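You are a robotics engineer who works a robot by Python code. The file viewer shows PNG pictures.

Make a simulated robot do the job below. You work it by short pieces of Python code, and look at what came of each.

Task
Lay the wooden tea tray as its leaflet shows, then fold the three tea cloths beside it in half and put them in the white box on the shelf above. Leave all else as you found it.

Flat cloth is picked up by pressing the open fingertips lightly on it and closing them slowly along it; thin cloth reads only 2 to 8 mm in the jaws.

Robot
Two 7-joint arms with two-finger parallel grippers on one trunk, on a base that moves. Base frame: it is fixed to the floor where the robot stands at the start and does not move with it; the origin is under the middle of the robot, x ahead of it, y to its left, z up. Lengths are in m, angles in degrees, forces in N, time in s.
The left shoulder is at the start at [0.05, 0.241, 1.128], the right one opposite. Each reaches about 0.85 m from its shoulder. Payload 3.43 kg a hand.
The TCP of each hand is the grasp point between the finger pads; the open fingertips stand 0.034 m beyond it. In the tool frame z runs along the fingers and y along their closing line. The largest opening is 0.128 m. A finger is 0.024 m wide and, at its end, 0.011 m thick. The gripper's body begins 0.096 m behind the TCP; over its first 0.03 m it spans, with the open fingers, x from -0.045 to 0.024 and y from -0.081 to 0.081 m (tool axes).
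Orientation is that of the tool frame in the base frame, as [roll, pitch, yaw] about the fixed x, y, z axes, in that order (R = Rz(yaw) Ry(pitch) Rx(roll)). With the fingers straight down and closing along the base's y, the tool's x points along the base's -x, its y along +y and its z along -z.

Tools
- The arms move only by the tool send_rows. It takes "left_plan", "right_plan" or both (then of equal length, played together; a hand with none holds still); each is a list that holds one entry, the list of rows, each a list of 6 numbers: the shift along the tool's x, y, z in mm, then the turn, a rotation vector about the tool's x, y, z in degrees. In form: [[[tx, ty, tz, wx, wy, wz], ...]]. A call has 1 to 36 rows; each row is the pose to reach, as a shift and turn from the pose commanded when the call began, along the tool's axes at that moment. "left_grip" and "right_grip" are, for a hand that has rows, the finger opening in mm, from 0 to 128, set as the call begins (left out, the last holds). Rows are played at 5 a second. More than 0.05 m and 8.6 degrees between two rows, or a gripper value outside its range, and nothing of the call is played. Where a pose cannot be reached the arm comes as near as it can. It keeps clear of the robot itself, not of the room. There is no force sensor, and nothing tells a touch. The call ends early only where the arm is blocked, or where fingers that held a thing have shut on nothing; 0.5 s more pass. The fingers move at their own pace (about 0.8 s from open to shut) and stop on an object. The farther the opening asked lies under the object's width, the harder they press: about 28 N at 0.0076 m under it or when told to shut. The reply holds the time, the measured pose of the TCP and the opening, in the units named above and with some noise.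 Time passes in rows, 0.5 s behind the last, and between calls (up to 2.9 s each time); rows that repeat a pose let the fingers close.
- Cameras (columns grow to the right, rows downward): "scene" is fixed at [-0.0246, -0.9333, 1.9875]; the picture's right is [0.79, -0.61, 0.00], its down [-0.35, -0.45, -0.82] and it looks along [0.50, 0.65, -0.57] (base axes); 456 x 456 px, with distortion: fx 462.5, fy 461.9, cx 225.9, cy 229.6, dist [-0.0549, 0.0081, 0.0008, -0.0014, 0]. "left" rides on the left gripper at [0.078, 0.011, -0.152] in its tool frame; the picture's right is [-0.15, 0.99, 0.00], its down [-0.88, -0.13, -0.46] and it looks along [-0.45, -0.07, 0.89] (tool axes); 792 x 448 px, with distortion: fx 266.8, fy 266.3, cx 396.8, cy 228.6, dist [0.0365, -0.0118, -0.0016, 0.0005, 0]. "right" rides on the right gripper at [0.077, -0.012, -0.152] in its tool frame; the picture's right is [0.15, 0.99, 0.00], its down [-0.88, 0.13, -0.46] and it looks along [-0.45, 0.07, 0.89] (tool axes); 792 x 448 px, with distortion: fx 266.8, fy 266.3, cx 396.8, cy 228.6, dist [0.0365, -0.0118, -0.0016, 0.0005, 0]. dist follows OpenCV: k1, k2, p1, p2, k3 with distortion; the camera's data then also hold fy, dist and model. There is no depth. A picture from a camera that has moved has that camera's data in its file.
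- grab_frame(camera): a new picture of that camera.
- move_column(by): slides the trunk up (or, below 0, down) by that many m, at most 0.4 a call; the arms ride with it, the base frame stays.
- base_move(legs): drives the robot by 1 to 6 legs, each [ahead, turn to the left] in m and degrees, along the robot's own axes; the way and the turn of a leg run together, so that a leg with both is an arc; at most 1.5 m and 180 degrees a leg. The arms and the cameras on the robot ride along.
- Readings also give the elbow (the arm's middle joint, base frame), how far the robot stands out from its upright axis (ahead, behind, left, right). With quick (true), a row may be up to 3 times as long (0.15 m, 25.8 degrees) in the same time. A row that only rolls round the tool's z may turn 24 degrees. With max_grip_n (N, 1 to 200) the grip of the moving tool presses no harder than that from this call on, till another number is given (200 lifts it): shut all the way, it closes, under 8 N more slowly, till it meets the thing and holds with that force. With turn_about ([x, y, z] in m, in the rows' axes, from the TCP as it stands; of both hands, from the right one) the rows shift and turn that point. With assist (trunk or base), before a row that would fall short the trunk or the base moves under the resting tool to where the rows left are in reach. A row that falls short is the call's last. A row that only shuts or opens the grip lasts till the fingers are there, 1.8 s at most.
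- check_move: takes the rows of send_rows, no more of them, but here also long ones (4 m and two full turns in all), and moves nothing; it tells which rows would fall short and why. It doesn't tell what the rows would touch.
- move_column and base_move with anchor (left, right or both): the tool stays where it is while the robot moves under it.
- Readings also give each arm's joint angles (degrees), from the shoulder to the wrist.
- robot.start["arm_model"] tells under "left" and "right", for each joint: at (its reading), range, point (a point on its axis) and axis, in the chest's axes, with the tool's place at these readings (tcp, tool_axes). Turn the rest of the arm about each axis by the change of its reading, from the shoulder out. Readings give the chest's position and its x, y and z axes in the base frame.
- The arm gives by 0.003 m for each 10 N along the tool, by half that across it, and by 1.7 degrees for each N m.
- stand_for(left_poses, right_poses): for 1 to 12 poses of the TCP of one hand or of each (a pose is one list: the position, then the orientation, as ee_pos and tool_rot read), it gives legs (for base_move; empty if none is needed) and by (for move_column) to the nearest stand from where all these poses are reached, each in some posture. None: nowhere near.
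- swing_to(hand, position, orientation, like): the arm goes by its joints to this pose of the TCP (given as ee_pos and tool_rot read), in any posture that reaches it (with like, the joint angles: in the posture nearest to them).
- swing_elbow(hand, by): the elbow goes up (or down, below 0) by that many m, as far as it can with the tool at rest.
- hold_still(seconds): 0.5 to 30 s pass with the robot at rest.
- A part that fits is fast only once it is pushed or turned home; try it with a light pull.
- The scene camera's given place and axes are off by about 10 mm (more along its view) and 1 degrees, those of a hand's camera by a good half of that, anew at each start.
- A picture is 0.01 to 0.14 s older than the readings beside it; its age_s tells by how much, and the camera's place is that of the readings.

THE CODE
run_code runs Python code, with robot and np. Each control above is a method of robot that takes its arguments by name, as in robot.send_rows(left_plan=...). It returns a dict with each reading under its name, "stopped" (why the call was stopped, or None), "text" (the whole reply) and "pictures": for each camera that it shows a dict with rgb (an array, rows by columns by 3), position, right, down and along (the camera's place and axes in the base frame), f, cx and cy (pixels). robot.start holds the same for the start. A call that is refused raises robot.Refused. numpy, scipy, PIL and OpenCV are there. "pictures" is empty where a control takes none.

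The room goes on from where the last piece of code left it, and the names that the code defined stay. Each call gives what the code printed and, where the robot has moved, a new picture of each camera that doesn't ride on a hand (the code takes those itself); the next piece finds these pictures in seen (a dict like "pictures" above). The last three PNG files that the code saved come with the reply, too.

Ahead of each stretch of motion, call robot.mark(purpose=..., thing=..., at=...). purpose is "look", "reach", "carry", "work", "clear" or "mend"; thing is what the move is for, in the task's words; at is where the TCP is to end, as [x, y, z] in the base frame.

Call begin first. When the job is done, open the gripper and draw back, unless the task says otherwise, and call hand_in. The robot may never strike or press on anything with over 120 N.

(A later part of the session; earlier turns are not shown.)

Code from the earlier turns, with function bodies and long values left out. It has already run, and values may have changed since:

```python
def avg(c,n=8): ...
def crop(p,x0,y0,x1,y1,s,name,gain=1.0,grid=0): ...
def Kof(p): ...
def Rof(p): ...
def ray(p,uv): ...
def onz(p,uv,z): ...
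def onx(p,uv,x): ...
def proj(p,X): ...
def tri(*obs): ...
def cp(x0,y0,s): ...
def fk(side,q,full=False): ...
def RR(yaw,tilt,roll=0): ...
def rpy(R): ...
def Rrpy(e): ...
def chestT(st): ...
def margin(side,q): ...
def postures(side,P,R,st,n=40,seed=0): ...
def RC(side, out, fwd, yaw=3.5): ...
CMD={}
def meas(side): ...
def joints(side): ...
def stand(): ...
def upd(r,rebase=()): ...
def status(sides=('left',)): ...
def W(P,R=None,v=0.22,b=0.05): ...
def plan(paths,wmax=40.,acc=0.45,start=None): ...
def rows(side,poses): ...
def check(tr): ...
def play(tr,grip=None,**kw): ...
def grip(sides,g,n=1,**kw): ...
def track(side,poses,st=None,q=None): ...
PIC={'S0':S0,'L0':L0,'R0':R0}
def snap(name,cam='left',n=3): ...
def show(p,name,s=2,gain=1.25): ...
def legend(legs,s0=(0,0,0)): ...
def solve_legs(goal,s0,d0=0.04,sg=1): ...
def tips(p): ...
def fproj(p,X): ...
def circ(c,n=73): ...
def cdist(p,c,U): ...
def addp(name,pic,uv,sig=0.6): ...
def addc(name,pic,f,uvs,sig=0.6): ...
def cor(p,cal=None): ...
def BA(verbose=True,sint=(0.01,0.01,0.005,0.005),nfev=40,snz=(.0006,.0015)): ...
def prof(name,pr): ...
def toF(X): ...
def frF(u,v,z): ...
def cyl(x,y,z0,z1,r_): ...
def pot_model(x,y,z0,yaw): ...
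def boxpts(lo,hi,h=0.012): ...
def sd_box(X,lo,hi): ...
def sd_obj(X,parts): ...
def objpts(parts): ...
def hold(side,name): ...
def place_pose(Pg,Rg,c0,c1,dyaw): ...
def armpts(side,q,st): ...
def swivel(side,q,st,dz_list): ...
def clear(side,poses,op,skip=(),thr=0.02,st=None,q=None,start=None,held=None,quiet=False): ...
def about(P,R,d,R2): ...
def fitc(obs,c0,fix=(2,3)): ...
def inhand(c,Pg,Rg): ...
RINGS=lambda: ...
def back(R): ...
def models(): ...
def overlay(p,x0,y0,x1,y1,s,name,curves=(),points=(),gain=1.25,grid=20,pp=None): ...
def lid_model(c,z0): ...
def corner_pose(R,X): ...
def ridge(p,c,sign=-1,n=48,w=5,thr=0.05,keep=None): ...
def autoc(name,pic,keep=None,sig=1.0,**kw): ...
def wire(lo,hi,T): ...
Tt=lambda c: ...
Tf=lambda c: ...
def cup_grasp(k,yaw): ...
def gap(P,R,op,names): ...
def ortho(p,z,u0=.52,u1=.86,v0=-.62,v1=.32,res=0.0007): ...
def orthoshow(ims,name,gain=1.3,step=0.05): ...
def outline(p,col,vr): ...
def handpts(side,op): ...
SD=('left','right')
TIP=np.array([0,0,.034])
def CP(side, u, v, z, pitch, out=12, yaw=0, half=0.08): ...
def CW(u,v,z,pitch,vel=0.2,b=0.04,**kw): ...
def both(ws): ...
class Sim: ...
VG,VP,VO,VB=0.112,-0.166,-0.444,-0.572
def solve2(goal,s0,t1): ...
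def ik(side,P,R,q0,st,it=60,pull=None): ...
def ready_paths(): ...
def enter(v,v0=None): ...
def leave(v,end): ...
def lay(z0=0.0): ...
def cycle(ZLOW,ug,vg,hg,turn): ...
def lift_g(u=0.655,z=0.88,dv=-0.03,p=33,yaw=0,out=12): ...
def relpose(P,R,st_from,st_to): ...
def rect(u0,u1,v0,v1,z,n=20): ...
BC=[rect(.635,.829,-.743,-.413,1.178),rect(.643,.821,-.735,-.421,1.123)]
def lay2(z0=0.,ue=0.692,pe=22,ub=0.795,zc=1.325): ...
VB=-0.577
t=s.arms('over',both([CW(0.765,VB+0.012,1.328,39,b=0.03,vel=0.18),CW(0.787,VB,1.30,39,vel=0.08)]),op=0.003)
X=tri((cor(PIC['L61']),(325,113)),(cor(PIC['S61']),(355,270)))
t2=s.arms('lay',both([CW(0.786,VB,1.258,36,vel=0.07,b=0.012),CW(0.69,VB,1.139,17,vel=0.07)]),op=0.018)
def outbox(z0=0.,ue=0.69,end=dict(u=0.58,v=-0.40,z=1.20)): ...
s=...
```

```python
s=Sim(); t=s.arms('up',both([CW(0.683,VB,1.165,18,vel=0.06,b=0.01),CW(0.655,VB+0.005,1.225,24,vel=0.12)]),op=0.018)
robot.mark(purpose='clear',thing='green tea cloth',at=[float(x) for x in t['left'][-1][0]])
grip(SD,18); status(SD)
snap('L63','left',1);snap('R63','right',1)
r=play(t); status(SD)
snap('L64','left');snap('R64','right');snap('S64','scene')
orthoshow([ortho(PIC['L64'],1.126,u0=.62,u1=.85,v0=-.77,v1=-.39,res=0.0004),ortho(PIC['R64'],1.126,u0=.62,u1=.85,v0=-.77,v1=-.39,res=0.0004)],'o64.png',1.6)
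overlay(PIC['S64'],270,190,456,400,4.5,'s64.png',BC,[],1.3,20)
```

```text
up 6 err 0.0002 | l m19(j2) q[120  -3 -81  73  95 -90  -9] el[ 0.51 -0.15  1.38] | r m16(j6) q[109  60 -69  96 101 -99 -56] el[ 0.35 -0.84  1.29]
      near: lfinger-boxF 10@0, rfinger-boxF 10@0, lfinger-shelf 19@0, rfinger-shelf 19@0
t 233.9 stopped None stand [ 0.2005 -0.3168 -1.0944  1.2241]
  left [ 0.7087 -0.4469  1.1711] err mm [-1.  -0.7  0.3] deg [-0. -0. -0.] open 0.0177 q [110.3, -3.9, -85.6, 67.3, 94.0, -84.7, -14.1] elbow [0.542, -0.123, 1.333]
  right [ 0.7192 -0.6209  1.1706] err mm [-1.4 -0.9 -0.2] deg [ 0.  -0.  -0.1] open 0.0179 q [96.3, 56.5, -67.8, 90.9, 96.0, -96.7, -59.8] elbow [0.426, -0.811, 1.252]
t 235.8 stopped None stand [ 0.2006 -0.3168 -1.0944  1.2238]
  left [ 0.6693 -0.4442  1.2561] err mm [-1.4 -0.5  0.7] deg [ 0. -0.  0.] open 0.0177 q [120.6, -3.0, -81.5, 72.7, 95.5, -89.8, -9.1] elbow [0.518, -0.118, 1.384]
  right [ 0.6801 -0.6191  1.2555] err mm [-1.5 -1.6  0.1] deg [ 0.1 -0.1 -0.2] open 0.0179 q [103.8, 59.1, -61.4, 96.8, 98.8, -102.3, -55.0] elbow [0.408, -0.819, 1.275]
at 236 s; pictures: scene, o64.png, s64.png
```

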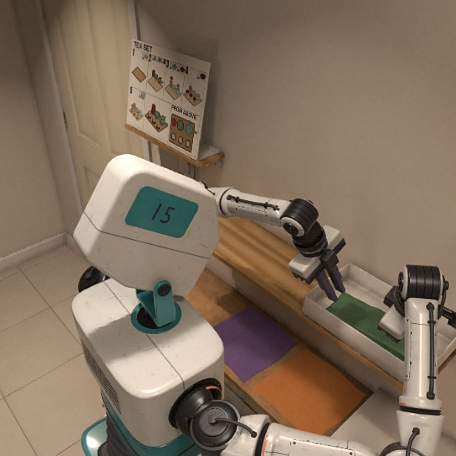

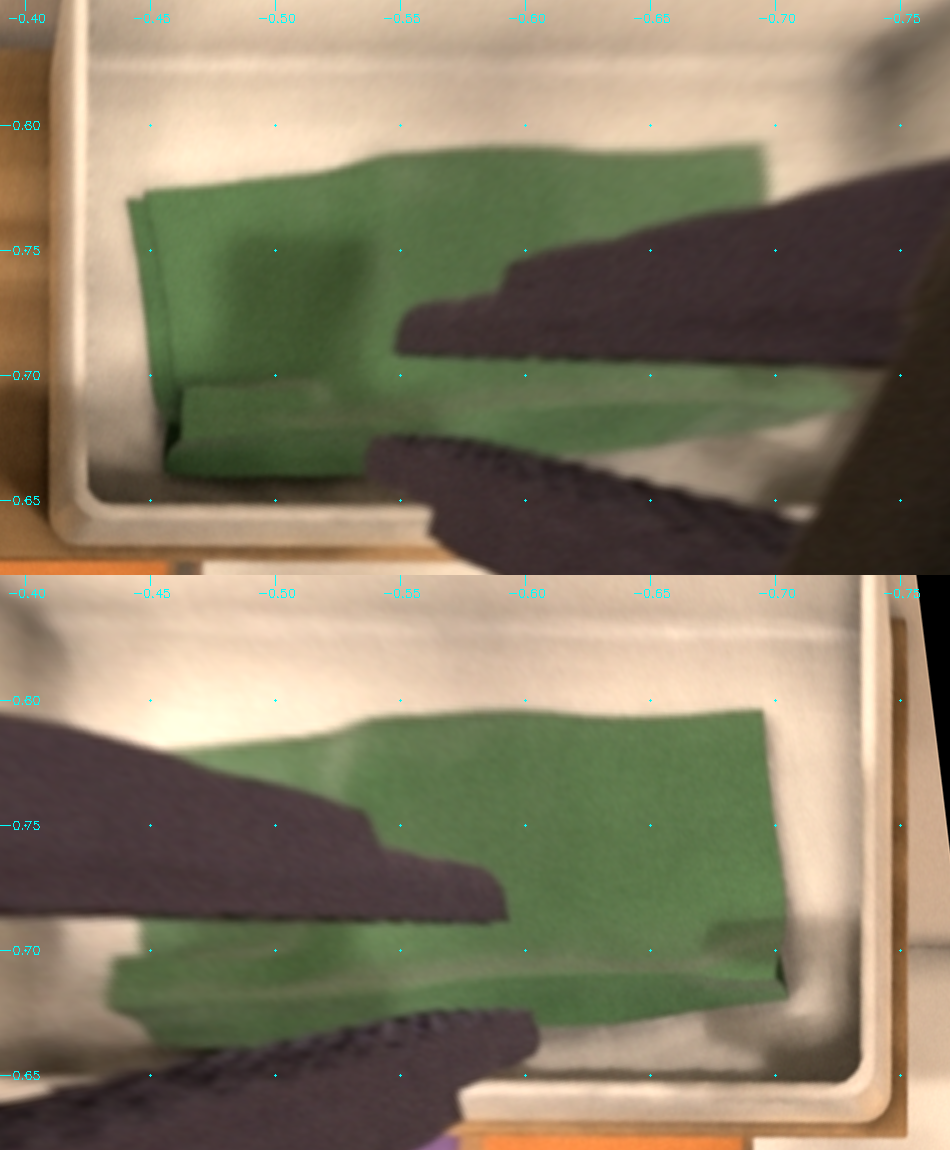

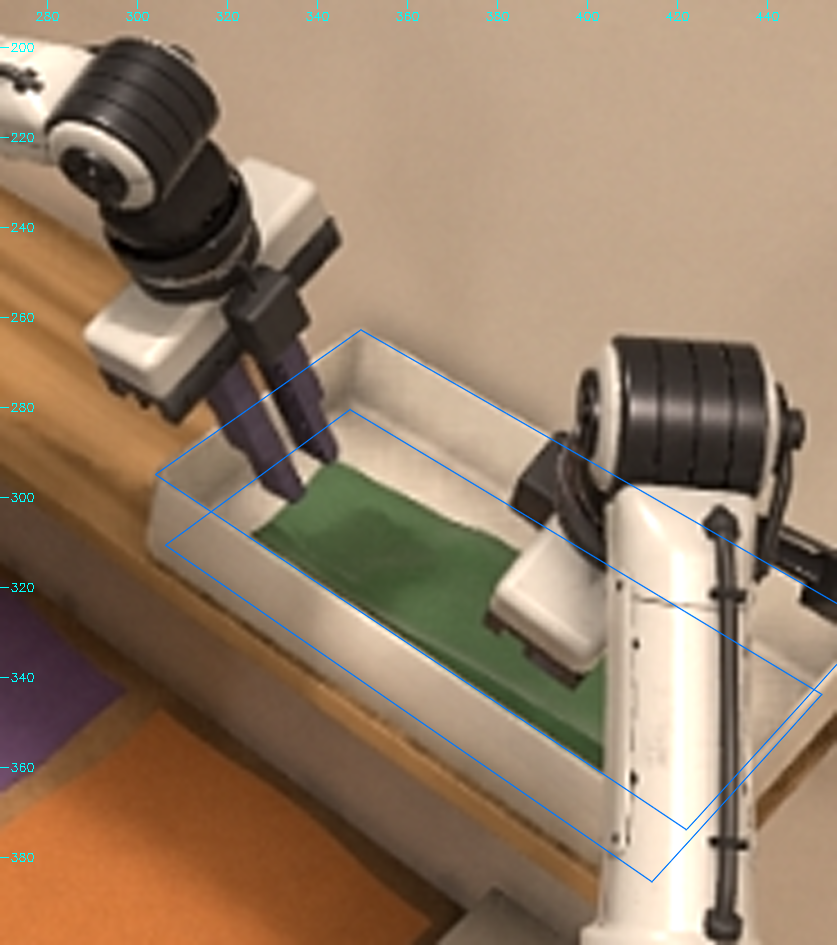

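```python
crop(PIC['L64'],330,90,520,300,4.5,'l64.png',1.7,20);crop(PIC['R64'],280,90,480,330,4,'r64.png',1.6,20)
def fo(p,u,v,z=1.126): return fproj(cor(p),frF(u,v,z))[0]
for a,b in [((0.695,-0.463),(0.696,-0.436)),((0.772,-0.449),(0.775,-0.44))]:
    X=tri((cor(PIC['L64']),fo(PIC['L64'],*a)),(cor(PIC['R64']),fo(PIC['R64'],*b))); print(toF(X[0]).round(3),X[1])
for v_,end in [(VO,dict(u=0.575,v=-0.40,z=1.17)),(VO,dict(u=0.575,v=-0.42,z=1.175))]:
    s=Sim(); t=s.arms('out',both([CW(0.595,VB+0.08,1.225,30,vel=0.2,b=0.05),CW(end['u'],end['v'],end['z'],33,vel=0.2)]),op=0.05); s.column(-0.275,op=0.05); s.arms('enter',both(enter(v_,end['v'])),op=0.05)
```

```text
[ 0.689 -0.458  1.142] [array([ 0.4, -0.1]), array([0.2, 0. ])]
[ 0.77  -0.448  1.131] [array([ 1.1, -0.1]), array([0.7, 0. ])]
out 8 err 0.0001 | l m15(j4) q[120  31 -80 129  92 -89  12] el[0.5  0.03 1.37] | r m11(j4) q[107  51 -67 133  93 -90 -13] el[ 0.39 -0.82  1.29]
      near: rfinger-boxF 30@6, lfinger-boxF 33@0
column 10 err 0.0000 | l m15(j4) q[120  31 -80 129  92 -89  12] el[0.5  0.03 1.09] | r m11(j4) q[107  51 -67 133  93 -90 -13] el[ 0.39 -0.82  1.02]
      near: lfinger-shelf 23@2, rfinger-shelf 23@2, rfinger-boxF 28@0
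enter 9 err 0.0001 | l m16(j4) q[100  17 -88  78 103 -85 -24] el[ 0.55 -0.04  1.  ] | r m11(j4) q[ 94  36 -80  82 100 -95 -47] el[ 0.46 -0.76  0.97]
      near: lfinger-board 11@8, rfinger-board 11@8, lwrist6-shelf 19@5, rwrist6-shelf 24@5, lfore-shelf 26@6, rfore-shelf 31@6, lelbow-shelf 34@6
out 7 err 0.0002 | l m19(j4) q[121  26 -80 125  92 -89  13] el[0.5  0.01 1.37] | r m11(j4) q[106  55 -65 133  94 -90 -17] el[ 0.37 -0.83  1.29]
      near: rfinger-boxF 31@6, lfinger-boxF 33@0
column 10 err 0.0000 | l m19(j4) q[121  26 -80 125  92 -89  13] el[0.5  0.01 1.1 ] | r m11(j4) q[106  55 -65 133  94 -90 -17] el[ 0.37 -0.83  1.01]
      near: lfinger-shelf 23@2, rfinger-shelf 23@2, rfinger-boxF 28@0
enter 9 err 0.0001 | l m19(j4) q[100  17 -88  78 103 -85 -24] el[ 0.55 -0.04  1.  ] | r m12(j4) q[ 93  36 -79  82 100 -95 -47] el[ 0.46 -0.76  0.97]
      near: lfinger-board 11@8, rfinger-board 11@8, lwrist6-shelf 19@5, rwrist6-shelf 24@5, lfore-shelf 26@6, rfore-shelf 32@6, lelbow-shelf 34@6
at 236 s; pictures: l64.png, r64.png
```

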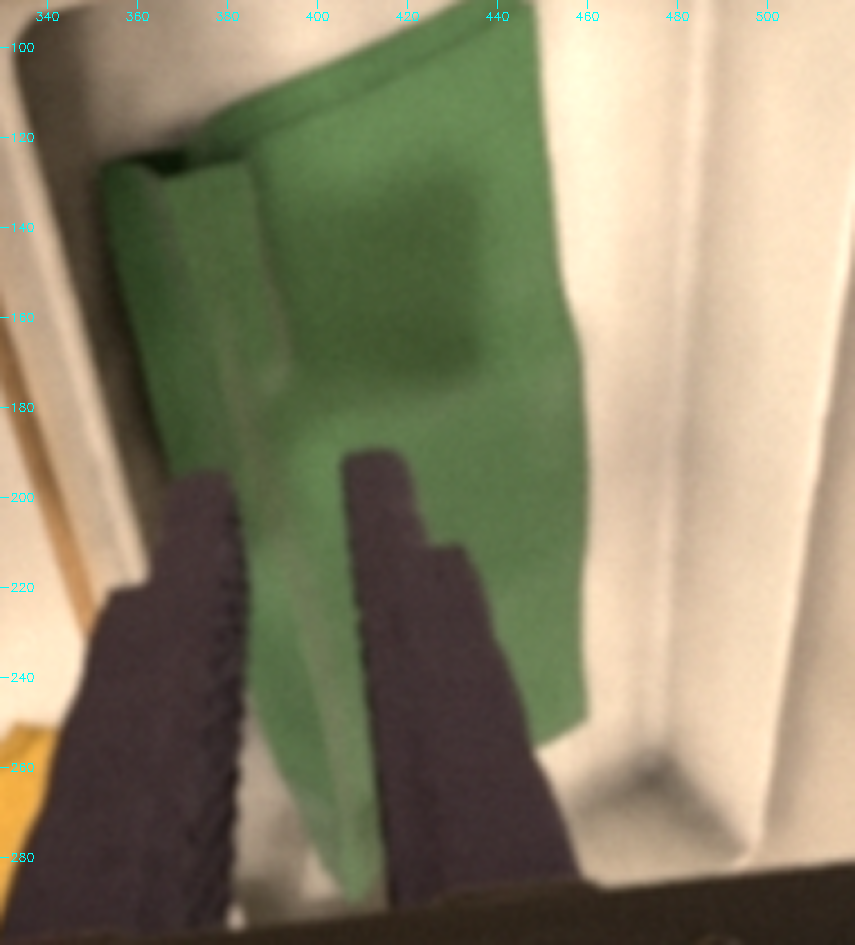

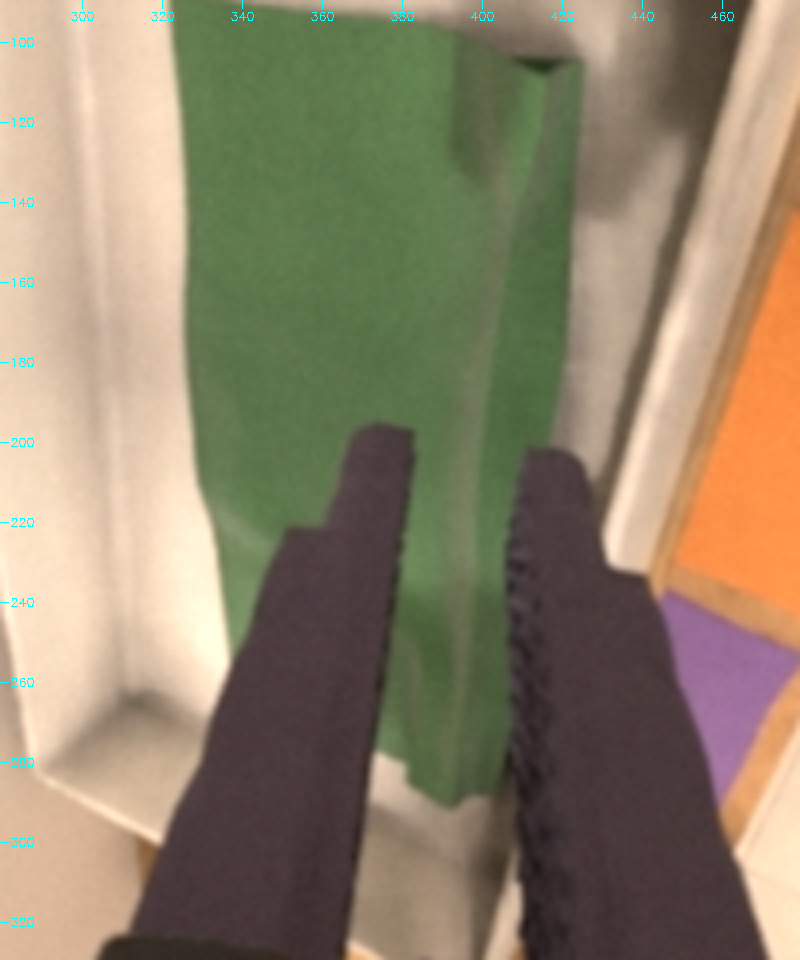

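```python
robot.mark(purpose='reach',thing='orange tea cloth',at=[float(x) for x in CP('left',0.688,VO,0.762,0)[0]])
s=Sim(); t=s.arms('out',both([CW(0.595,VB+0.085,1.225,30,vel=0.2,b=0.05),CW(0.575,-0.41,1.172,33,vel=0.2)]),op=0.042); check(t)
r=play(t,42); status(SD)
s=Sim(); s.column(-0.275,op=0.042); s.arms('enter',both(enter(VO,-0.41)),op=0.042)
snap('L65','left');snap('R65','right');snap('S65','scene')
overlay(PIC['S65'],270,220,456,400,5,'s65.png',[],[],1.2,20)
```

```text
out 8 err 0.0001 | l m17(j4) q[121  28 -80 127  92 -89  13] el[0.5  0.02 1.37] | r m11(j4) q[107  53 -67 133  94 -90 -15] el[ 0.38 -0.82  1.29]
      near: rfinger-boxF 33@6, lfinger-boxF 33@0
check: every row is in reach
t 237.8 stopped None stand [ 0.2005 -0.3165 -1.0944  1.224 ]
  left [ 0.5746 -0.2881  1.1997] err mm [-1.5 -0.8 -0.2] deg [-0.2  0.1  0.2] open 0.0417 q [120.4, 28.2, -79.9, 127.2, 91.5, -89.2, 13.1] elbow [0.499, 0.048, 1.37]
  right [ 0.5854 -0.4614  1.1997] err mm [-1.6 -0.3 -0.2] deg [-0.3 -0.2 -0.1] open 0.0418 q [105.0, 52.3, -64.7, 133.4, 93.0, -91.6, -14.8] elbow [0.436, -0.797, 1.285]
column 10 err 0.0000 | l m17(j4) q[120  28 -80 127  91 -89  13] el[0.5  0.02 1.09] | r m11(j4) q[105  52 -65 133  93 -91 -15] el[ 0.39 -0.82  1.01]
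      near: lfinger-shelf 27@2, rfinger-shelf 27@2, rfinger-boxF 32@0
enter 9 err 0.0001 | l m17(j4) q[ 99  17 -88  78 103 -86 -24] el[ 0.55 -0.04  1.  ] | r m11(j4) q[ 93  36 -78  82  99 -95 -47] el[ 0.46 -0.76  0.97]
      near: lfinger-board 11@8, rfinger-board 11@8, lwrist6-shelf 19@5, rwrist6-shelf 24@5, lfore-shelf 26@6, rfore-shelf 32@6, lelbow-shelf 35@6
at 238 s; pictures: scene, s65.png
```

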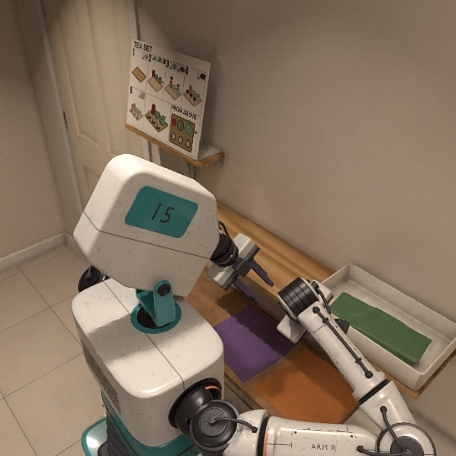

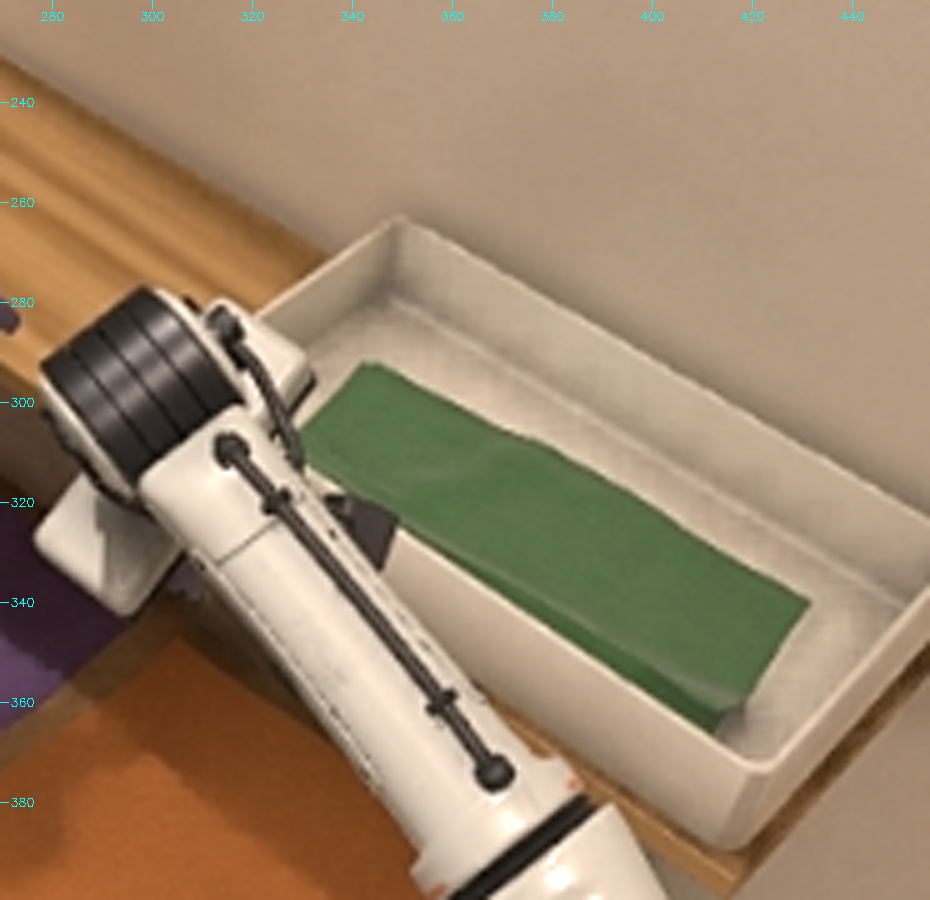

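```python
r=upd(robot.move_column(by=-0.275),SD); status(SD)
snap('L66','left');snap('R66','right');snap('S66','scene')
orthoshow([ortho(PIC['L66'],0.761,v0=-.62,v1=0.0,res=0.0006),ortho(PIC['R66'],0.761,v0=-.62,v1=0.0,res=0.0006)],'o66.png',1.5)
```

```text
t 241.4 stopped None stand [ 0.2004 -0.3167 -1.0944  0.9488]
  left [ 0.5749 -0.2882  0.9259] err mm [0. 0. 0.] deg [0. 0. 0.] open 0.0417 q [121.1, 28.3, -80.4, 127.0, 91.9, -88.8, 12.9] elbow [0.498, 0.048, 1.098]
  right [ 0.5855 -0.4625  0.9262] err mm [0. 0. 0.] deg [0. 0. 0.] open 0.0418 q [105.1, 52.3, -64.4, 133.2, 93.3, -91.7, -15.2] elbow [0.436, -0.797, 1.01]
at 241 s; pictures: scene, o66.png
```

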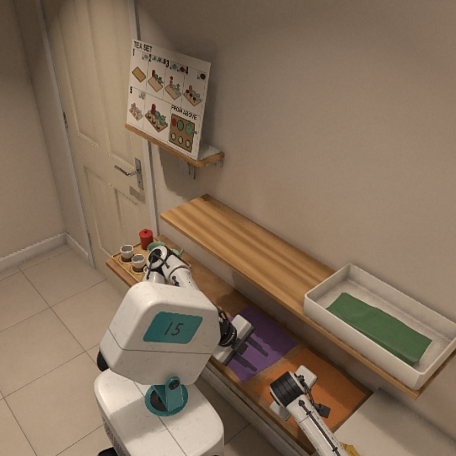

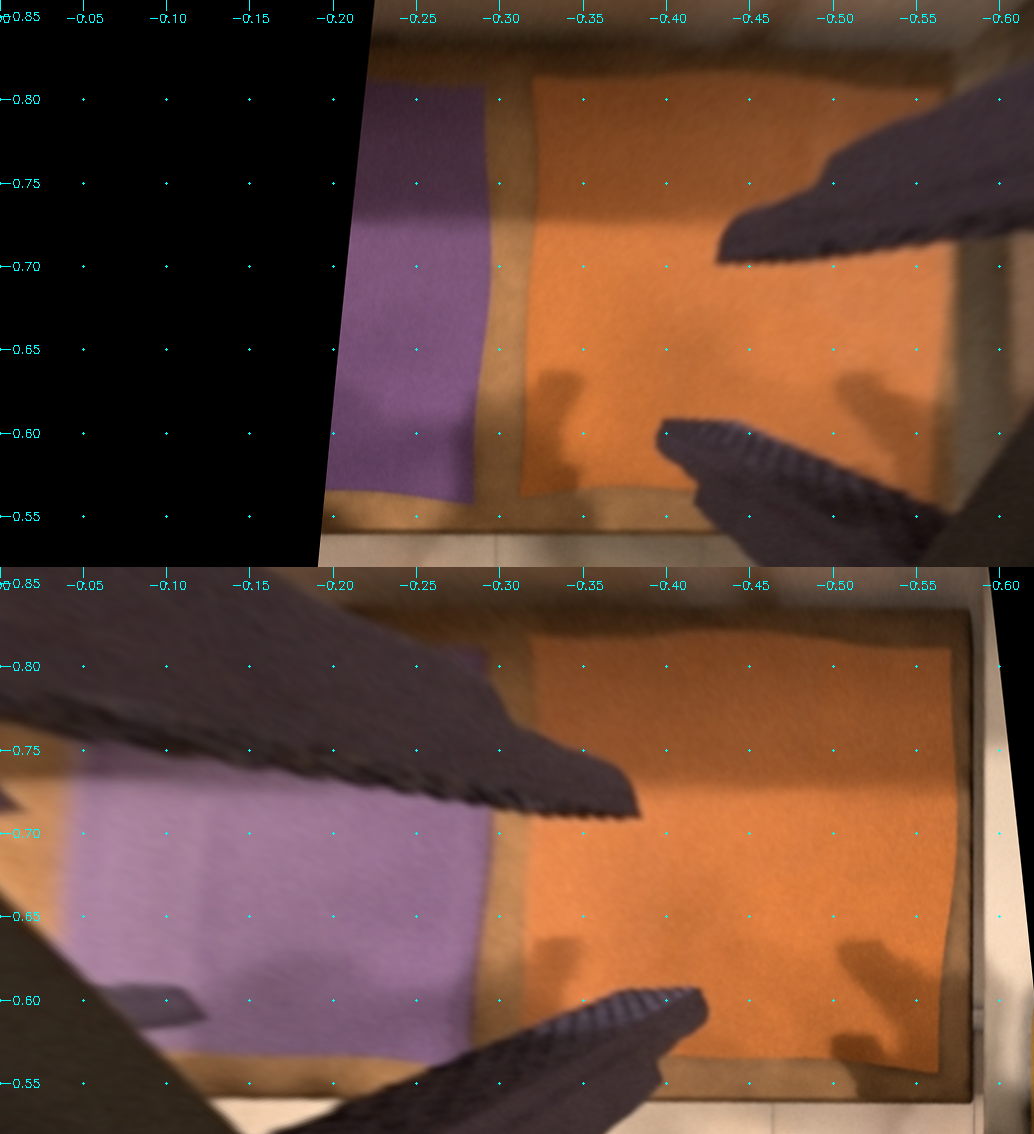

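```python
VO=-0.445
def enter2(v,v0): return [CW(0.665,v*.8+v0*.2,0.795,24,b=0.03,vel=0.18),CW(0.689,v,0.775,0,vel=0.09,b=0.003),CW(0.689,v,0.762,0,vel=0.022)]
s=Sim(); t=s.arms('enter',both(enter2(VO,-0.41)),op=0.042,skip=('board',)); check(t)
print([(round(toF(P+R@TIP)[0],3),round((P+R@TIP)[2],3)) for P,R in t['left']])
r=play(t); status(SD)
snap('L67','left');snap('R67','right')
orthoshow([ortho(PIC['L67'],0.761,v0=-.62,v1=-0.2,res=0.0006),ortho(PIC['R67'],0.761,v0=-.62,v1=-0.2,res=0.0006)],'o67.png',1.6)
```

```text
enter 12 err 0.0001 | l m18(j4) q[ 99  18 -89  79 102 -84 -23] el[ 0.55 -0.04  1.  ] | r m11(j4) q[ 92  36 -80  83  99 -94 -47] el[ 0.46 -0.76  0.96]
      near: lwrist6-shelf 21@6, rwrist6-shelf 24@7, lfore-shelf 24@6, rfore-shelf 31@7, lelbow-shelf 32@7
check: every row is in reach
[(np.float64(0.579), np.float64(0.892)), (np.float64(0.593), np.float64(0.876)), (np.float64(0.615), np.float64(0.852)), (np.float64(0.636), np.float64(0.828)), (np.float64(0.656), np.float64(0.805)), (np.float64(0.671), np.float64(0.79)), (np.float64(0.679), np.float64(0.783)), (np.float64(0.686), np.float64(0.777)), (np.float64(0.689), np.float64(0.772)), (np.float64(0.689), np.float64(0.768)), (np.float64(0.689), np.float64(0.764)), (np.float64(0.689), np.float64(0.762))]
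t 244.1 stopped None stand [ 0.2    -0.3167 -1.1002  0.9491]
  left [ 0.7091 -0.3143  0.7973] err mm [-1.  -0.3  2. ] deg [ 0.  -0.1 -0.4] open 0.0417 q [98.8, 17.5, -88.5, 79.1, 102.3, -84.6, -23.7] elbow [0.554, -0.008, 0.996]
  right [ 0.721  -0.4866  0.7971] err mm [-0.   1.2  1.8] deg [ 0.5 -0.3  0.3] open 0.0418 q [90.1, 36.0, -75.8, 82.6, 97.4, -95.6, -47.1] elbow [0.505, -0.73, 0.954]
at 244 s; pictures: scene, o67.png
```

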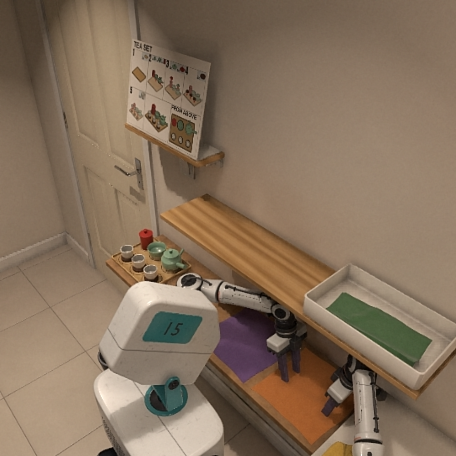

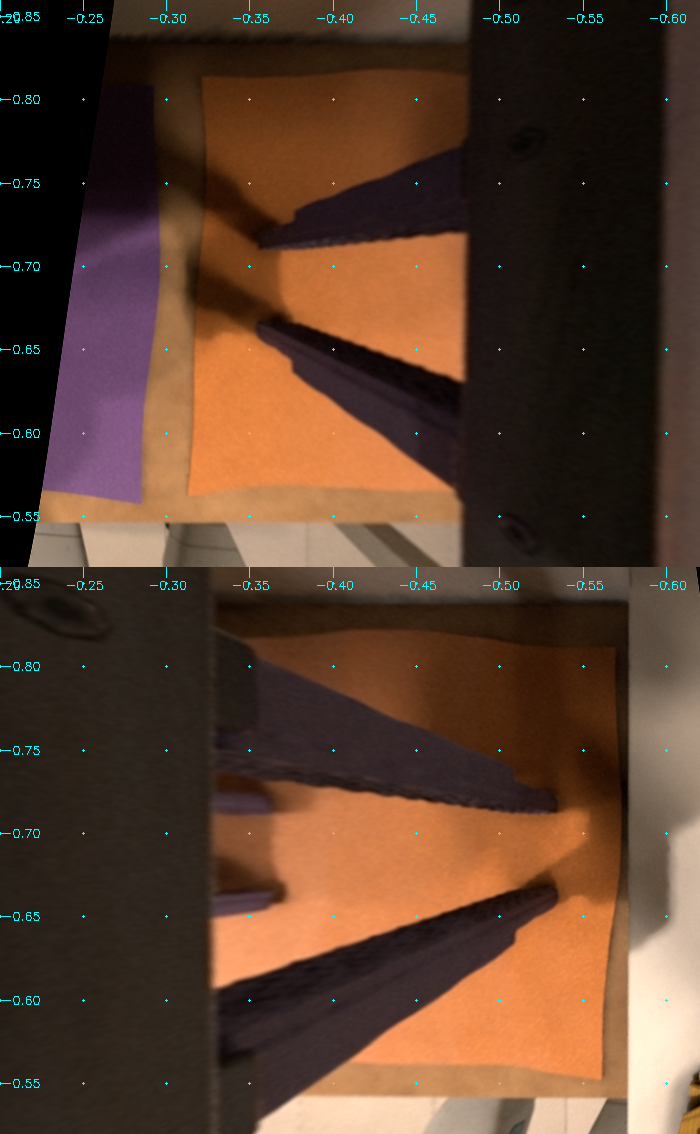

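```python
robot.mark(purpose='work',thing='orange tea cloth',at=[float(x) for x in CMD['left'][0]])
r=grip(SD,0,max_grip_n=20); status(SD)
if max(r['left_opening'],r['right_opening'])>0.008: upd(robot.hold_still(seconds=0.5)); status(SD)
snap('L68','left');snap('R68','right');crop(PIC['L68'],200,100,600,320,2.5,'l68.png',1.8,20);crop(PIC['R68'],200,100,600,350,2.5,'r68.png',1.8,20)
orthoshow([ortho(PIC['L68'],0.761,v0=-.62,v1=-0.2,res=0.0006),ortho(PIC['R68'],0.761,v0=-.62,v1=-0.2,res=0.0006)],'o68.png',1.6)
```

```text
t 247.6 stopped None stand [ 0.1997 -0.3167 -1.0944  0.949 ]
  left [ 0.708  -0.3148  0.7972] err mm [-2.1 -0.8  1.9] deg [ 0.1  0.  -0.4] open 0.002 q [98.8, 17.4, -88.5, 79.2, 102.2, -84.8, -23.4] elbow [0.555, -0.009, 0.996]
  right [ 0.7209 -0.4867  0.7975] err mm [-0.1  1.1  2.2] deg [ 0.1 -0.3 -0.2] open 0.0027 q [90.2, 35.8, -75.8, 82.6, 97.1, -95.8, -46.5] elbow [0.505, -0.73, 0.955]
at 248 s; pictures: scene, l68.png, r68.png, o68.png
```

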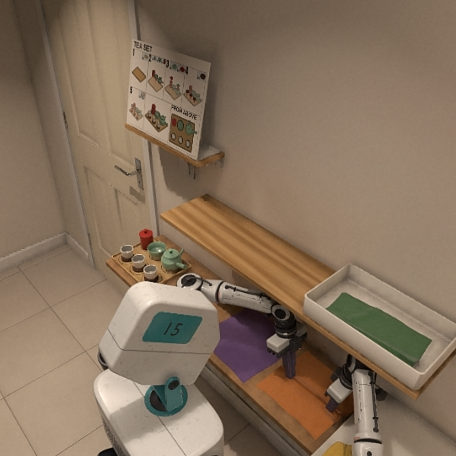

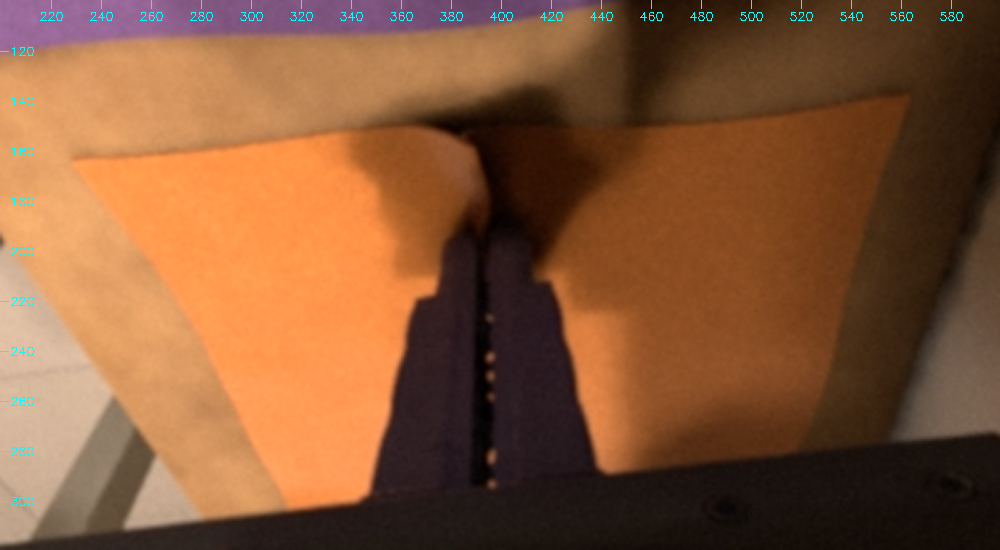

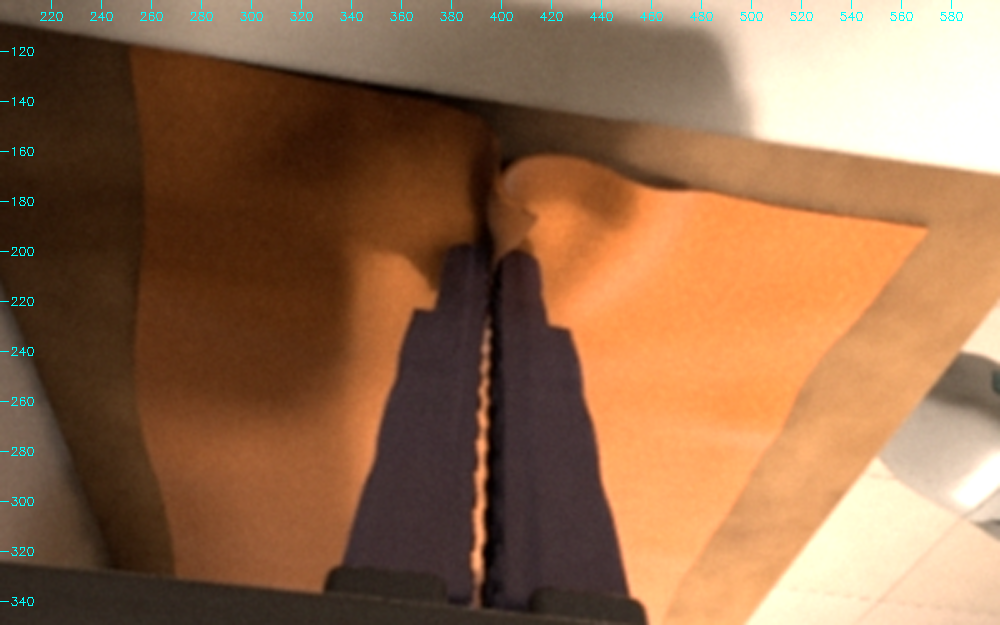

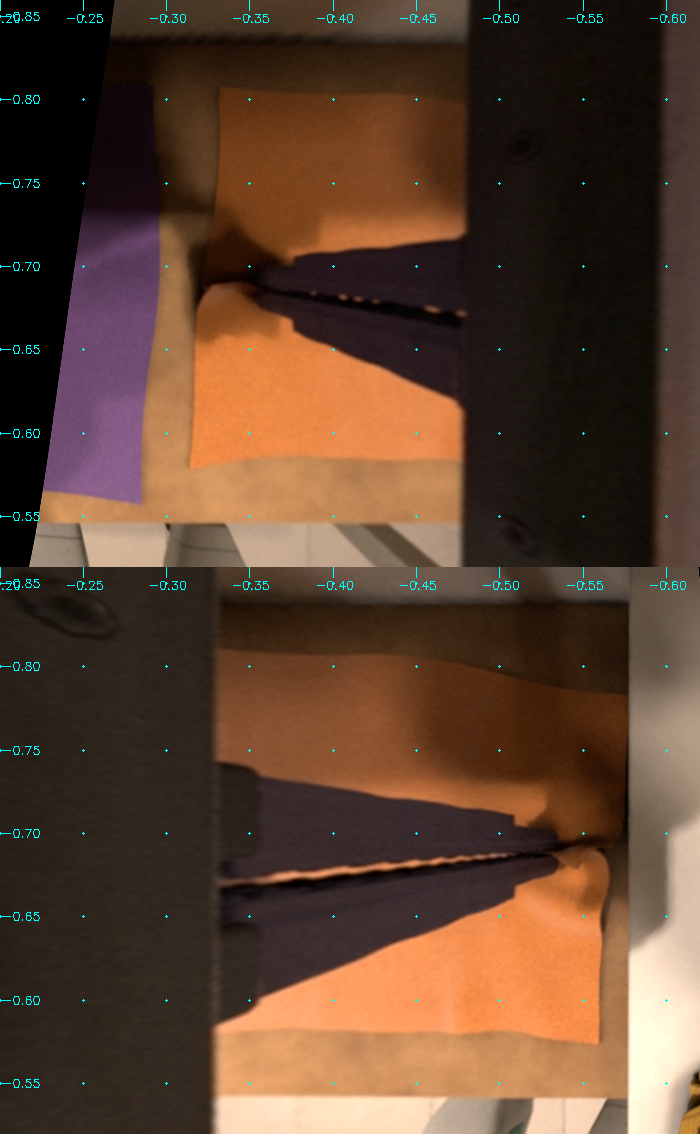

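```python
def leave2(v,dv1,vend,uend=0.578):
    return [CW(0.689,v,0.776,5,vel=0.06,b=0.01),CW(0.68,v+dv1*.5,0.80,27,vel=0.12,b=0.03),CW(0.65,v+dv1,0.885,36,vel=0.13,b=0.03),CW(uend,vend,0.905,34,vel=0.14)]
def over2(v0): return [CW(0.578,v0*.7+VB*.3,1.34,36,b=0.04,vel=0.2),CW(0.76,VB+0.012,1.33,39,b=0.03,vel=0.18),CW(0.787,VB,1.305,39,vel=0.08)]
s=Sim(); t=s.arms('leave',both(leave2(VO,0.012,-0.42)),op=0.003,skip=('board',)); check(t); s.column(0.272,op=0.003); t2=s.arms('over',both(over2(-0.42)),op=0.003)
print([(round(toF(P+R@TIP)[0],3),round((P+R@TIP)[2],3)) for P,R in t2['left']])
```

```text
leave 11 err 0.0002 | l m19(j4) q[123  27 -81 125  91 -88  13] el[0.5  0.01 1.11] | r m11(j4) q[105  54 -63 133  93 -91 -18] el[ 0.38 -0.83  1.01]
      near: lwrist6-shelf 19@2, rwrist6-shelf 23@2, lfore-shelf 26@1, rfore-shelf 32@1, lelbow-shelf 33@1
check: every row is in reach
column 10 err 0.0000 | l m19(j4) q[123  27 -81 125  91 -88  13] el[0.5  0.01 1.38] | r m11(j4) q[105  54 -63 133  93 -91 -18] el[ 0.38 -0.83  1.28]
over 14 err 0.0002 | l m10(j2) q[125 -13 -87  41  89 -82 -33] el[ 0.48 -0.2   1.39] | r m12(j4) q[114  45 -72  70  92 -88 -70] el[ 0.4  -0.8   1.32]
[(np.float64(0.578), np.float64(1.185)), (np.float64(0.578), np.float64(1.209)), (np.float64(0.578), np.float64(1.245)), (np.float64(0.578), np.float64(1.282)), (np.float64(0.58), np.float64(1.318)), (np.float64(0.603), np.float64(1.338)), (np.float64(0.634), np.float64(1.337)), (np.float64(0.664), np.float64(1.335)), (np.float64(0.695), np.float64(1.334)), (np.float64(0.725), np.float64(1.332)), (np.float64(0.753), np.float64(1.328)), (np.float64(0.77), np.float64(1.32)), (np.float64(0.781), np.float64(1.31)), (np.float64(0.787), np.float64(1.305))]
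at 248 s; pictures: scene
```

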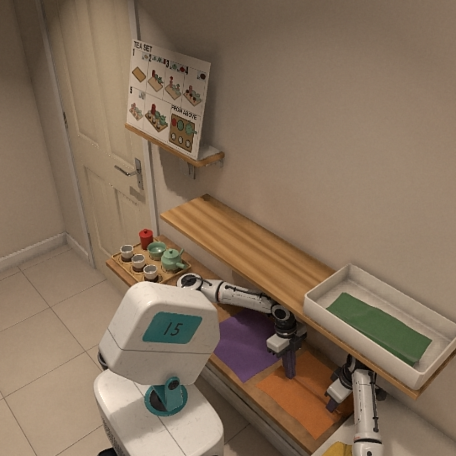

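```python
robot.mark(purpose='work',thing='orange tea cloth',at=[float(x) for x in t['left'][-1][0]])
r=play(t,max_grip_n=200); status(SD)
snap('L69','left');snap('R69','right');snap('S69','scene');crop(PIC['L69'],200,40,600,320,2.5,'l69.png',1.5,20);crop(PIC['R69'],240,40,640,350,2.5,'r69.png',1.5,20)
```

```text
t 250.2 stopped None stand [ 0.2005 -0.3167 -1.0944  0.9491]
  left [ 0.579  -0.2974  0.9322] err mm [-0.2 -0.3 -0.4] deg [ 0.3  0.1 -0.4] open 0.002 q [122.3, 26.4, -81.0, 125.2, 91.5, -88.5, 12.1] elbow [0.498, 0.039, 1.105]
  right [ 0.5904 -0.4703  0.9315] err mm [ 0.3  0.6 -1.1] deg [ 0.3 -0.1  0.2] open 0.0024 q [104.6, 54.4, -63.6, 132.9, 93.2, -90.9, -17.6] elbow [0.428, -0.804, 1.007]
at 251 s; pictures: scene, l69.png, r69.png
```

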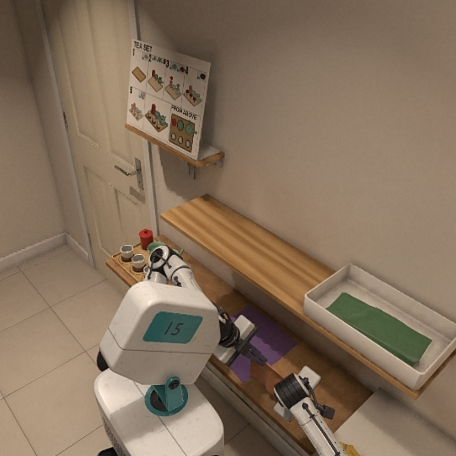

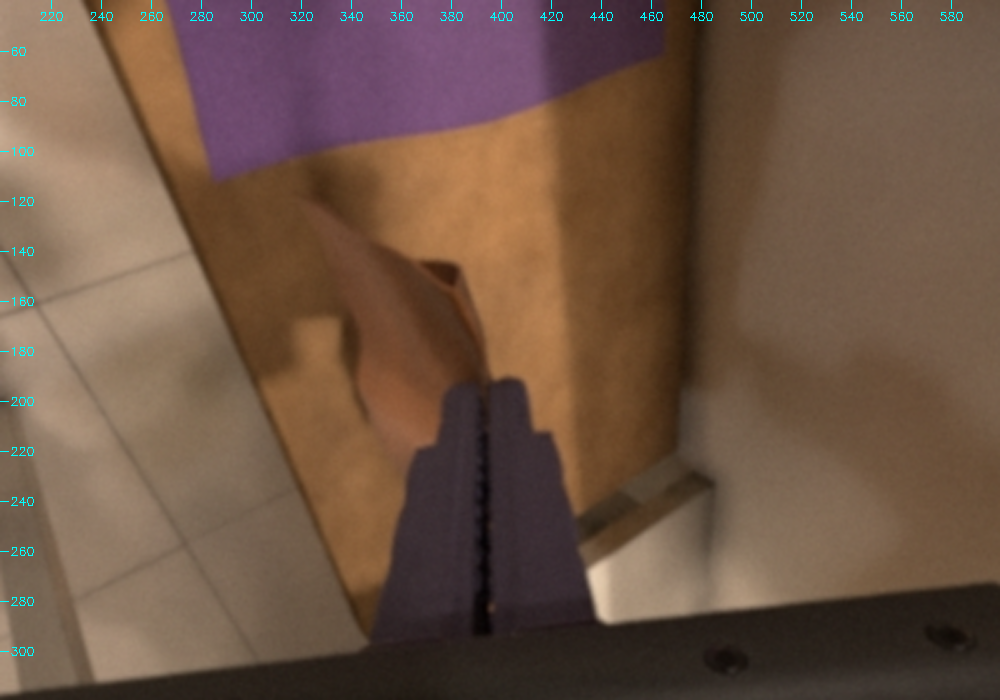

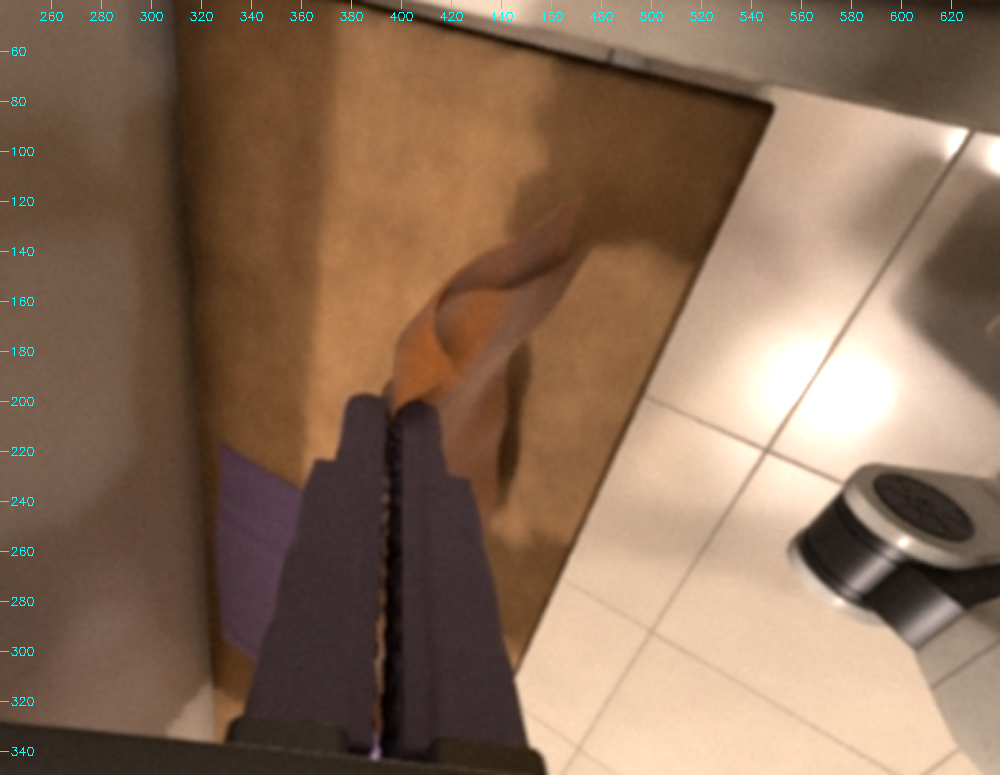

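```python
robot.mark(purpose='carry',thing='orange tea cloth',at=[float(x) for x in CP('left',0.695,VB,1.15,17)[0]])
r=upd(robot.move_column(by=0.274),SD); status(SD)
snap('L70','left',1);snap('R70','right',1)
s=Sim(); t=s.arms('over',both(over2(-0.42)),op=0.003); rc=check(t)
if r['stopped'] is None and min(r['left_opening'],r['right_opening'])>0.001 and 'every row' in rc['text']:
    r=play(t); status(SD)
snap('L71','left');snap('R71','right');snap('S71','scene')
overlay(PIC['L71'],200,20,520,320,3,'l71.png',BC,[],1.4,20)
overlay(PIC['R71'],300,20,620,320,3,'r71.png',BC,[],1.3,20)
overlay(PIC['S71'],270,190,456,400,4.5,'s71.png',BC,[],1.3,20)
```

```text
t 255.4 stopped None stand [ 0.2006 -0.3168 -1.0944  1.2225]
  left [ 0.5792 -0.2975  1.2052] err mm [0. 0. 0.] deg [0. 0. 0.] open 0.002 q [122.2, 26.4, -81.0, 125.1, 91.6, -88.5, 12.1] elbow [0.498, 0.039, 1.378]
  right [ 0.5902 -0.4707  1.2044] err mm [0. 0. 0.] deg [0. 0. 0.] open 0.0024 q [105.1, 54.6, -64.2, 132.9, 93.5, -90.5, -17.7] elbow [0.426, -0.805, 1.281]
over 14 err 0.0002 | l m11(j2) q[125 -12 -87  41  89 -82 -33] el[ 0.49 -0.2   1.39] | r m12(j4) q[114  45 -73  71  92 -88 -70] el[ 0.4  -0.8   1.32]
check: every row is in reach
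t 259.6 stopped None stand [ 0.2005 -0.3168 -1.0944  1.2227]
  left [ 0.7948 -0.4399  1.3331] err mm [-0.5  1.   2.3] deg [-0.3  0.   0.1] open 0.002 q [123.9, -12.3, -84.7, 41.7, 86.8, -82.7, -32.7] elbow [0.5, -0.167, 1.391]
  right [ 0.8067 -0.6145  1.3309] err mm [0.4 0.2 0.1] deg [-0.2  0.3  0.1] open 0.0024 q [110.8, 44.1, -66.0, 70.3, 88.2, -91.0, -70.4] elbow [0.459, -0.766, 1.314]
at 261 s; pictures: scene, l71.png, r71.png, s71.png
```

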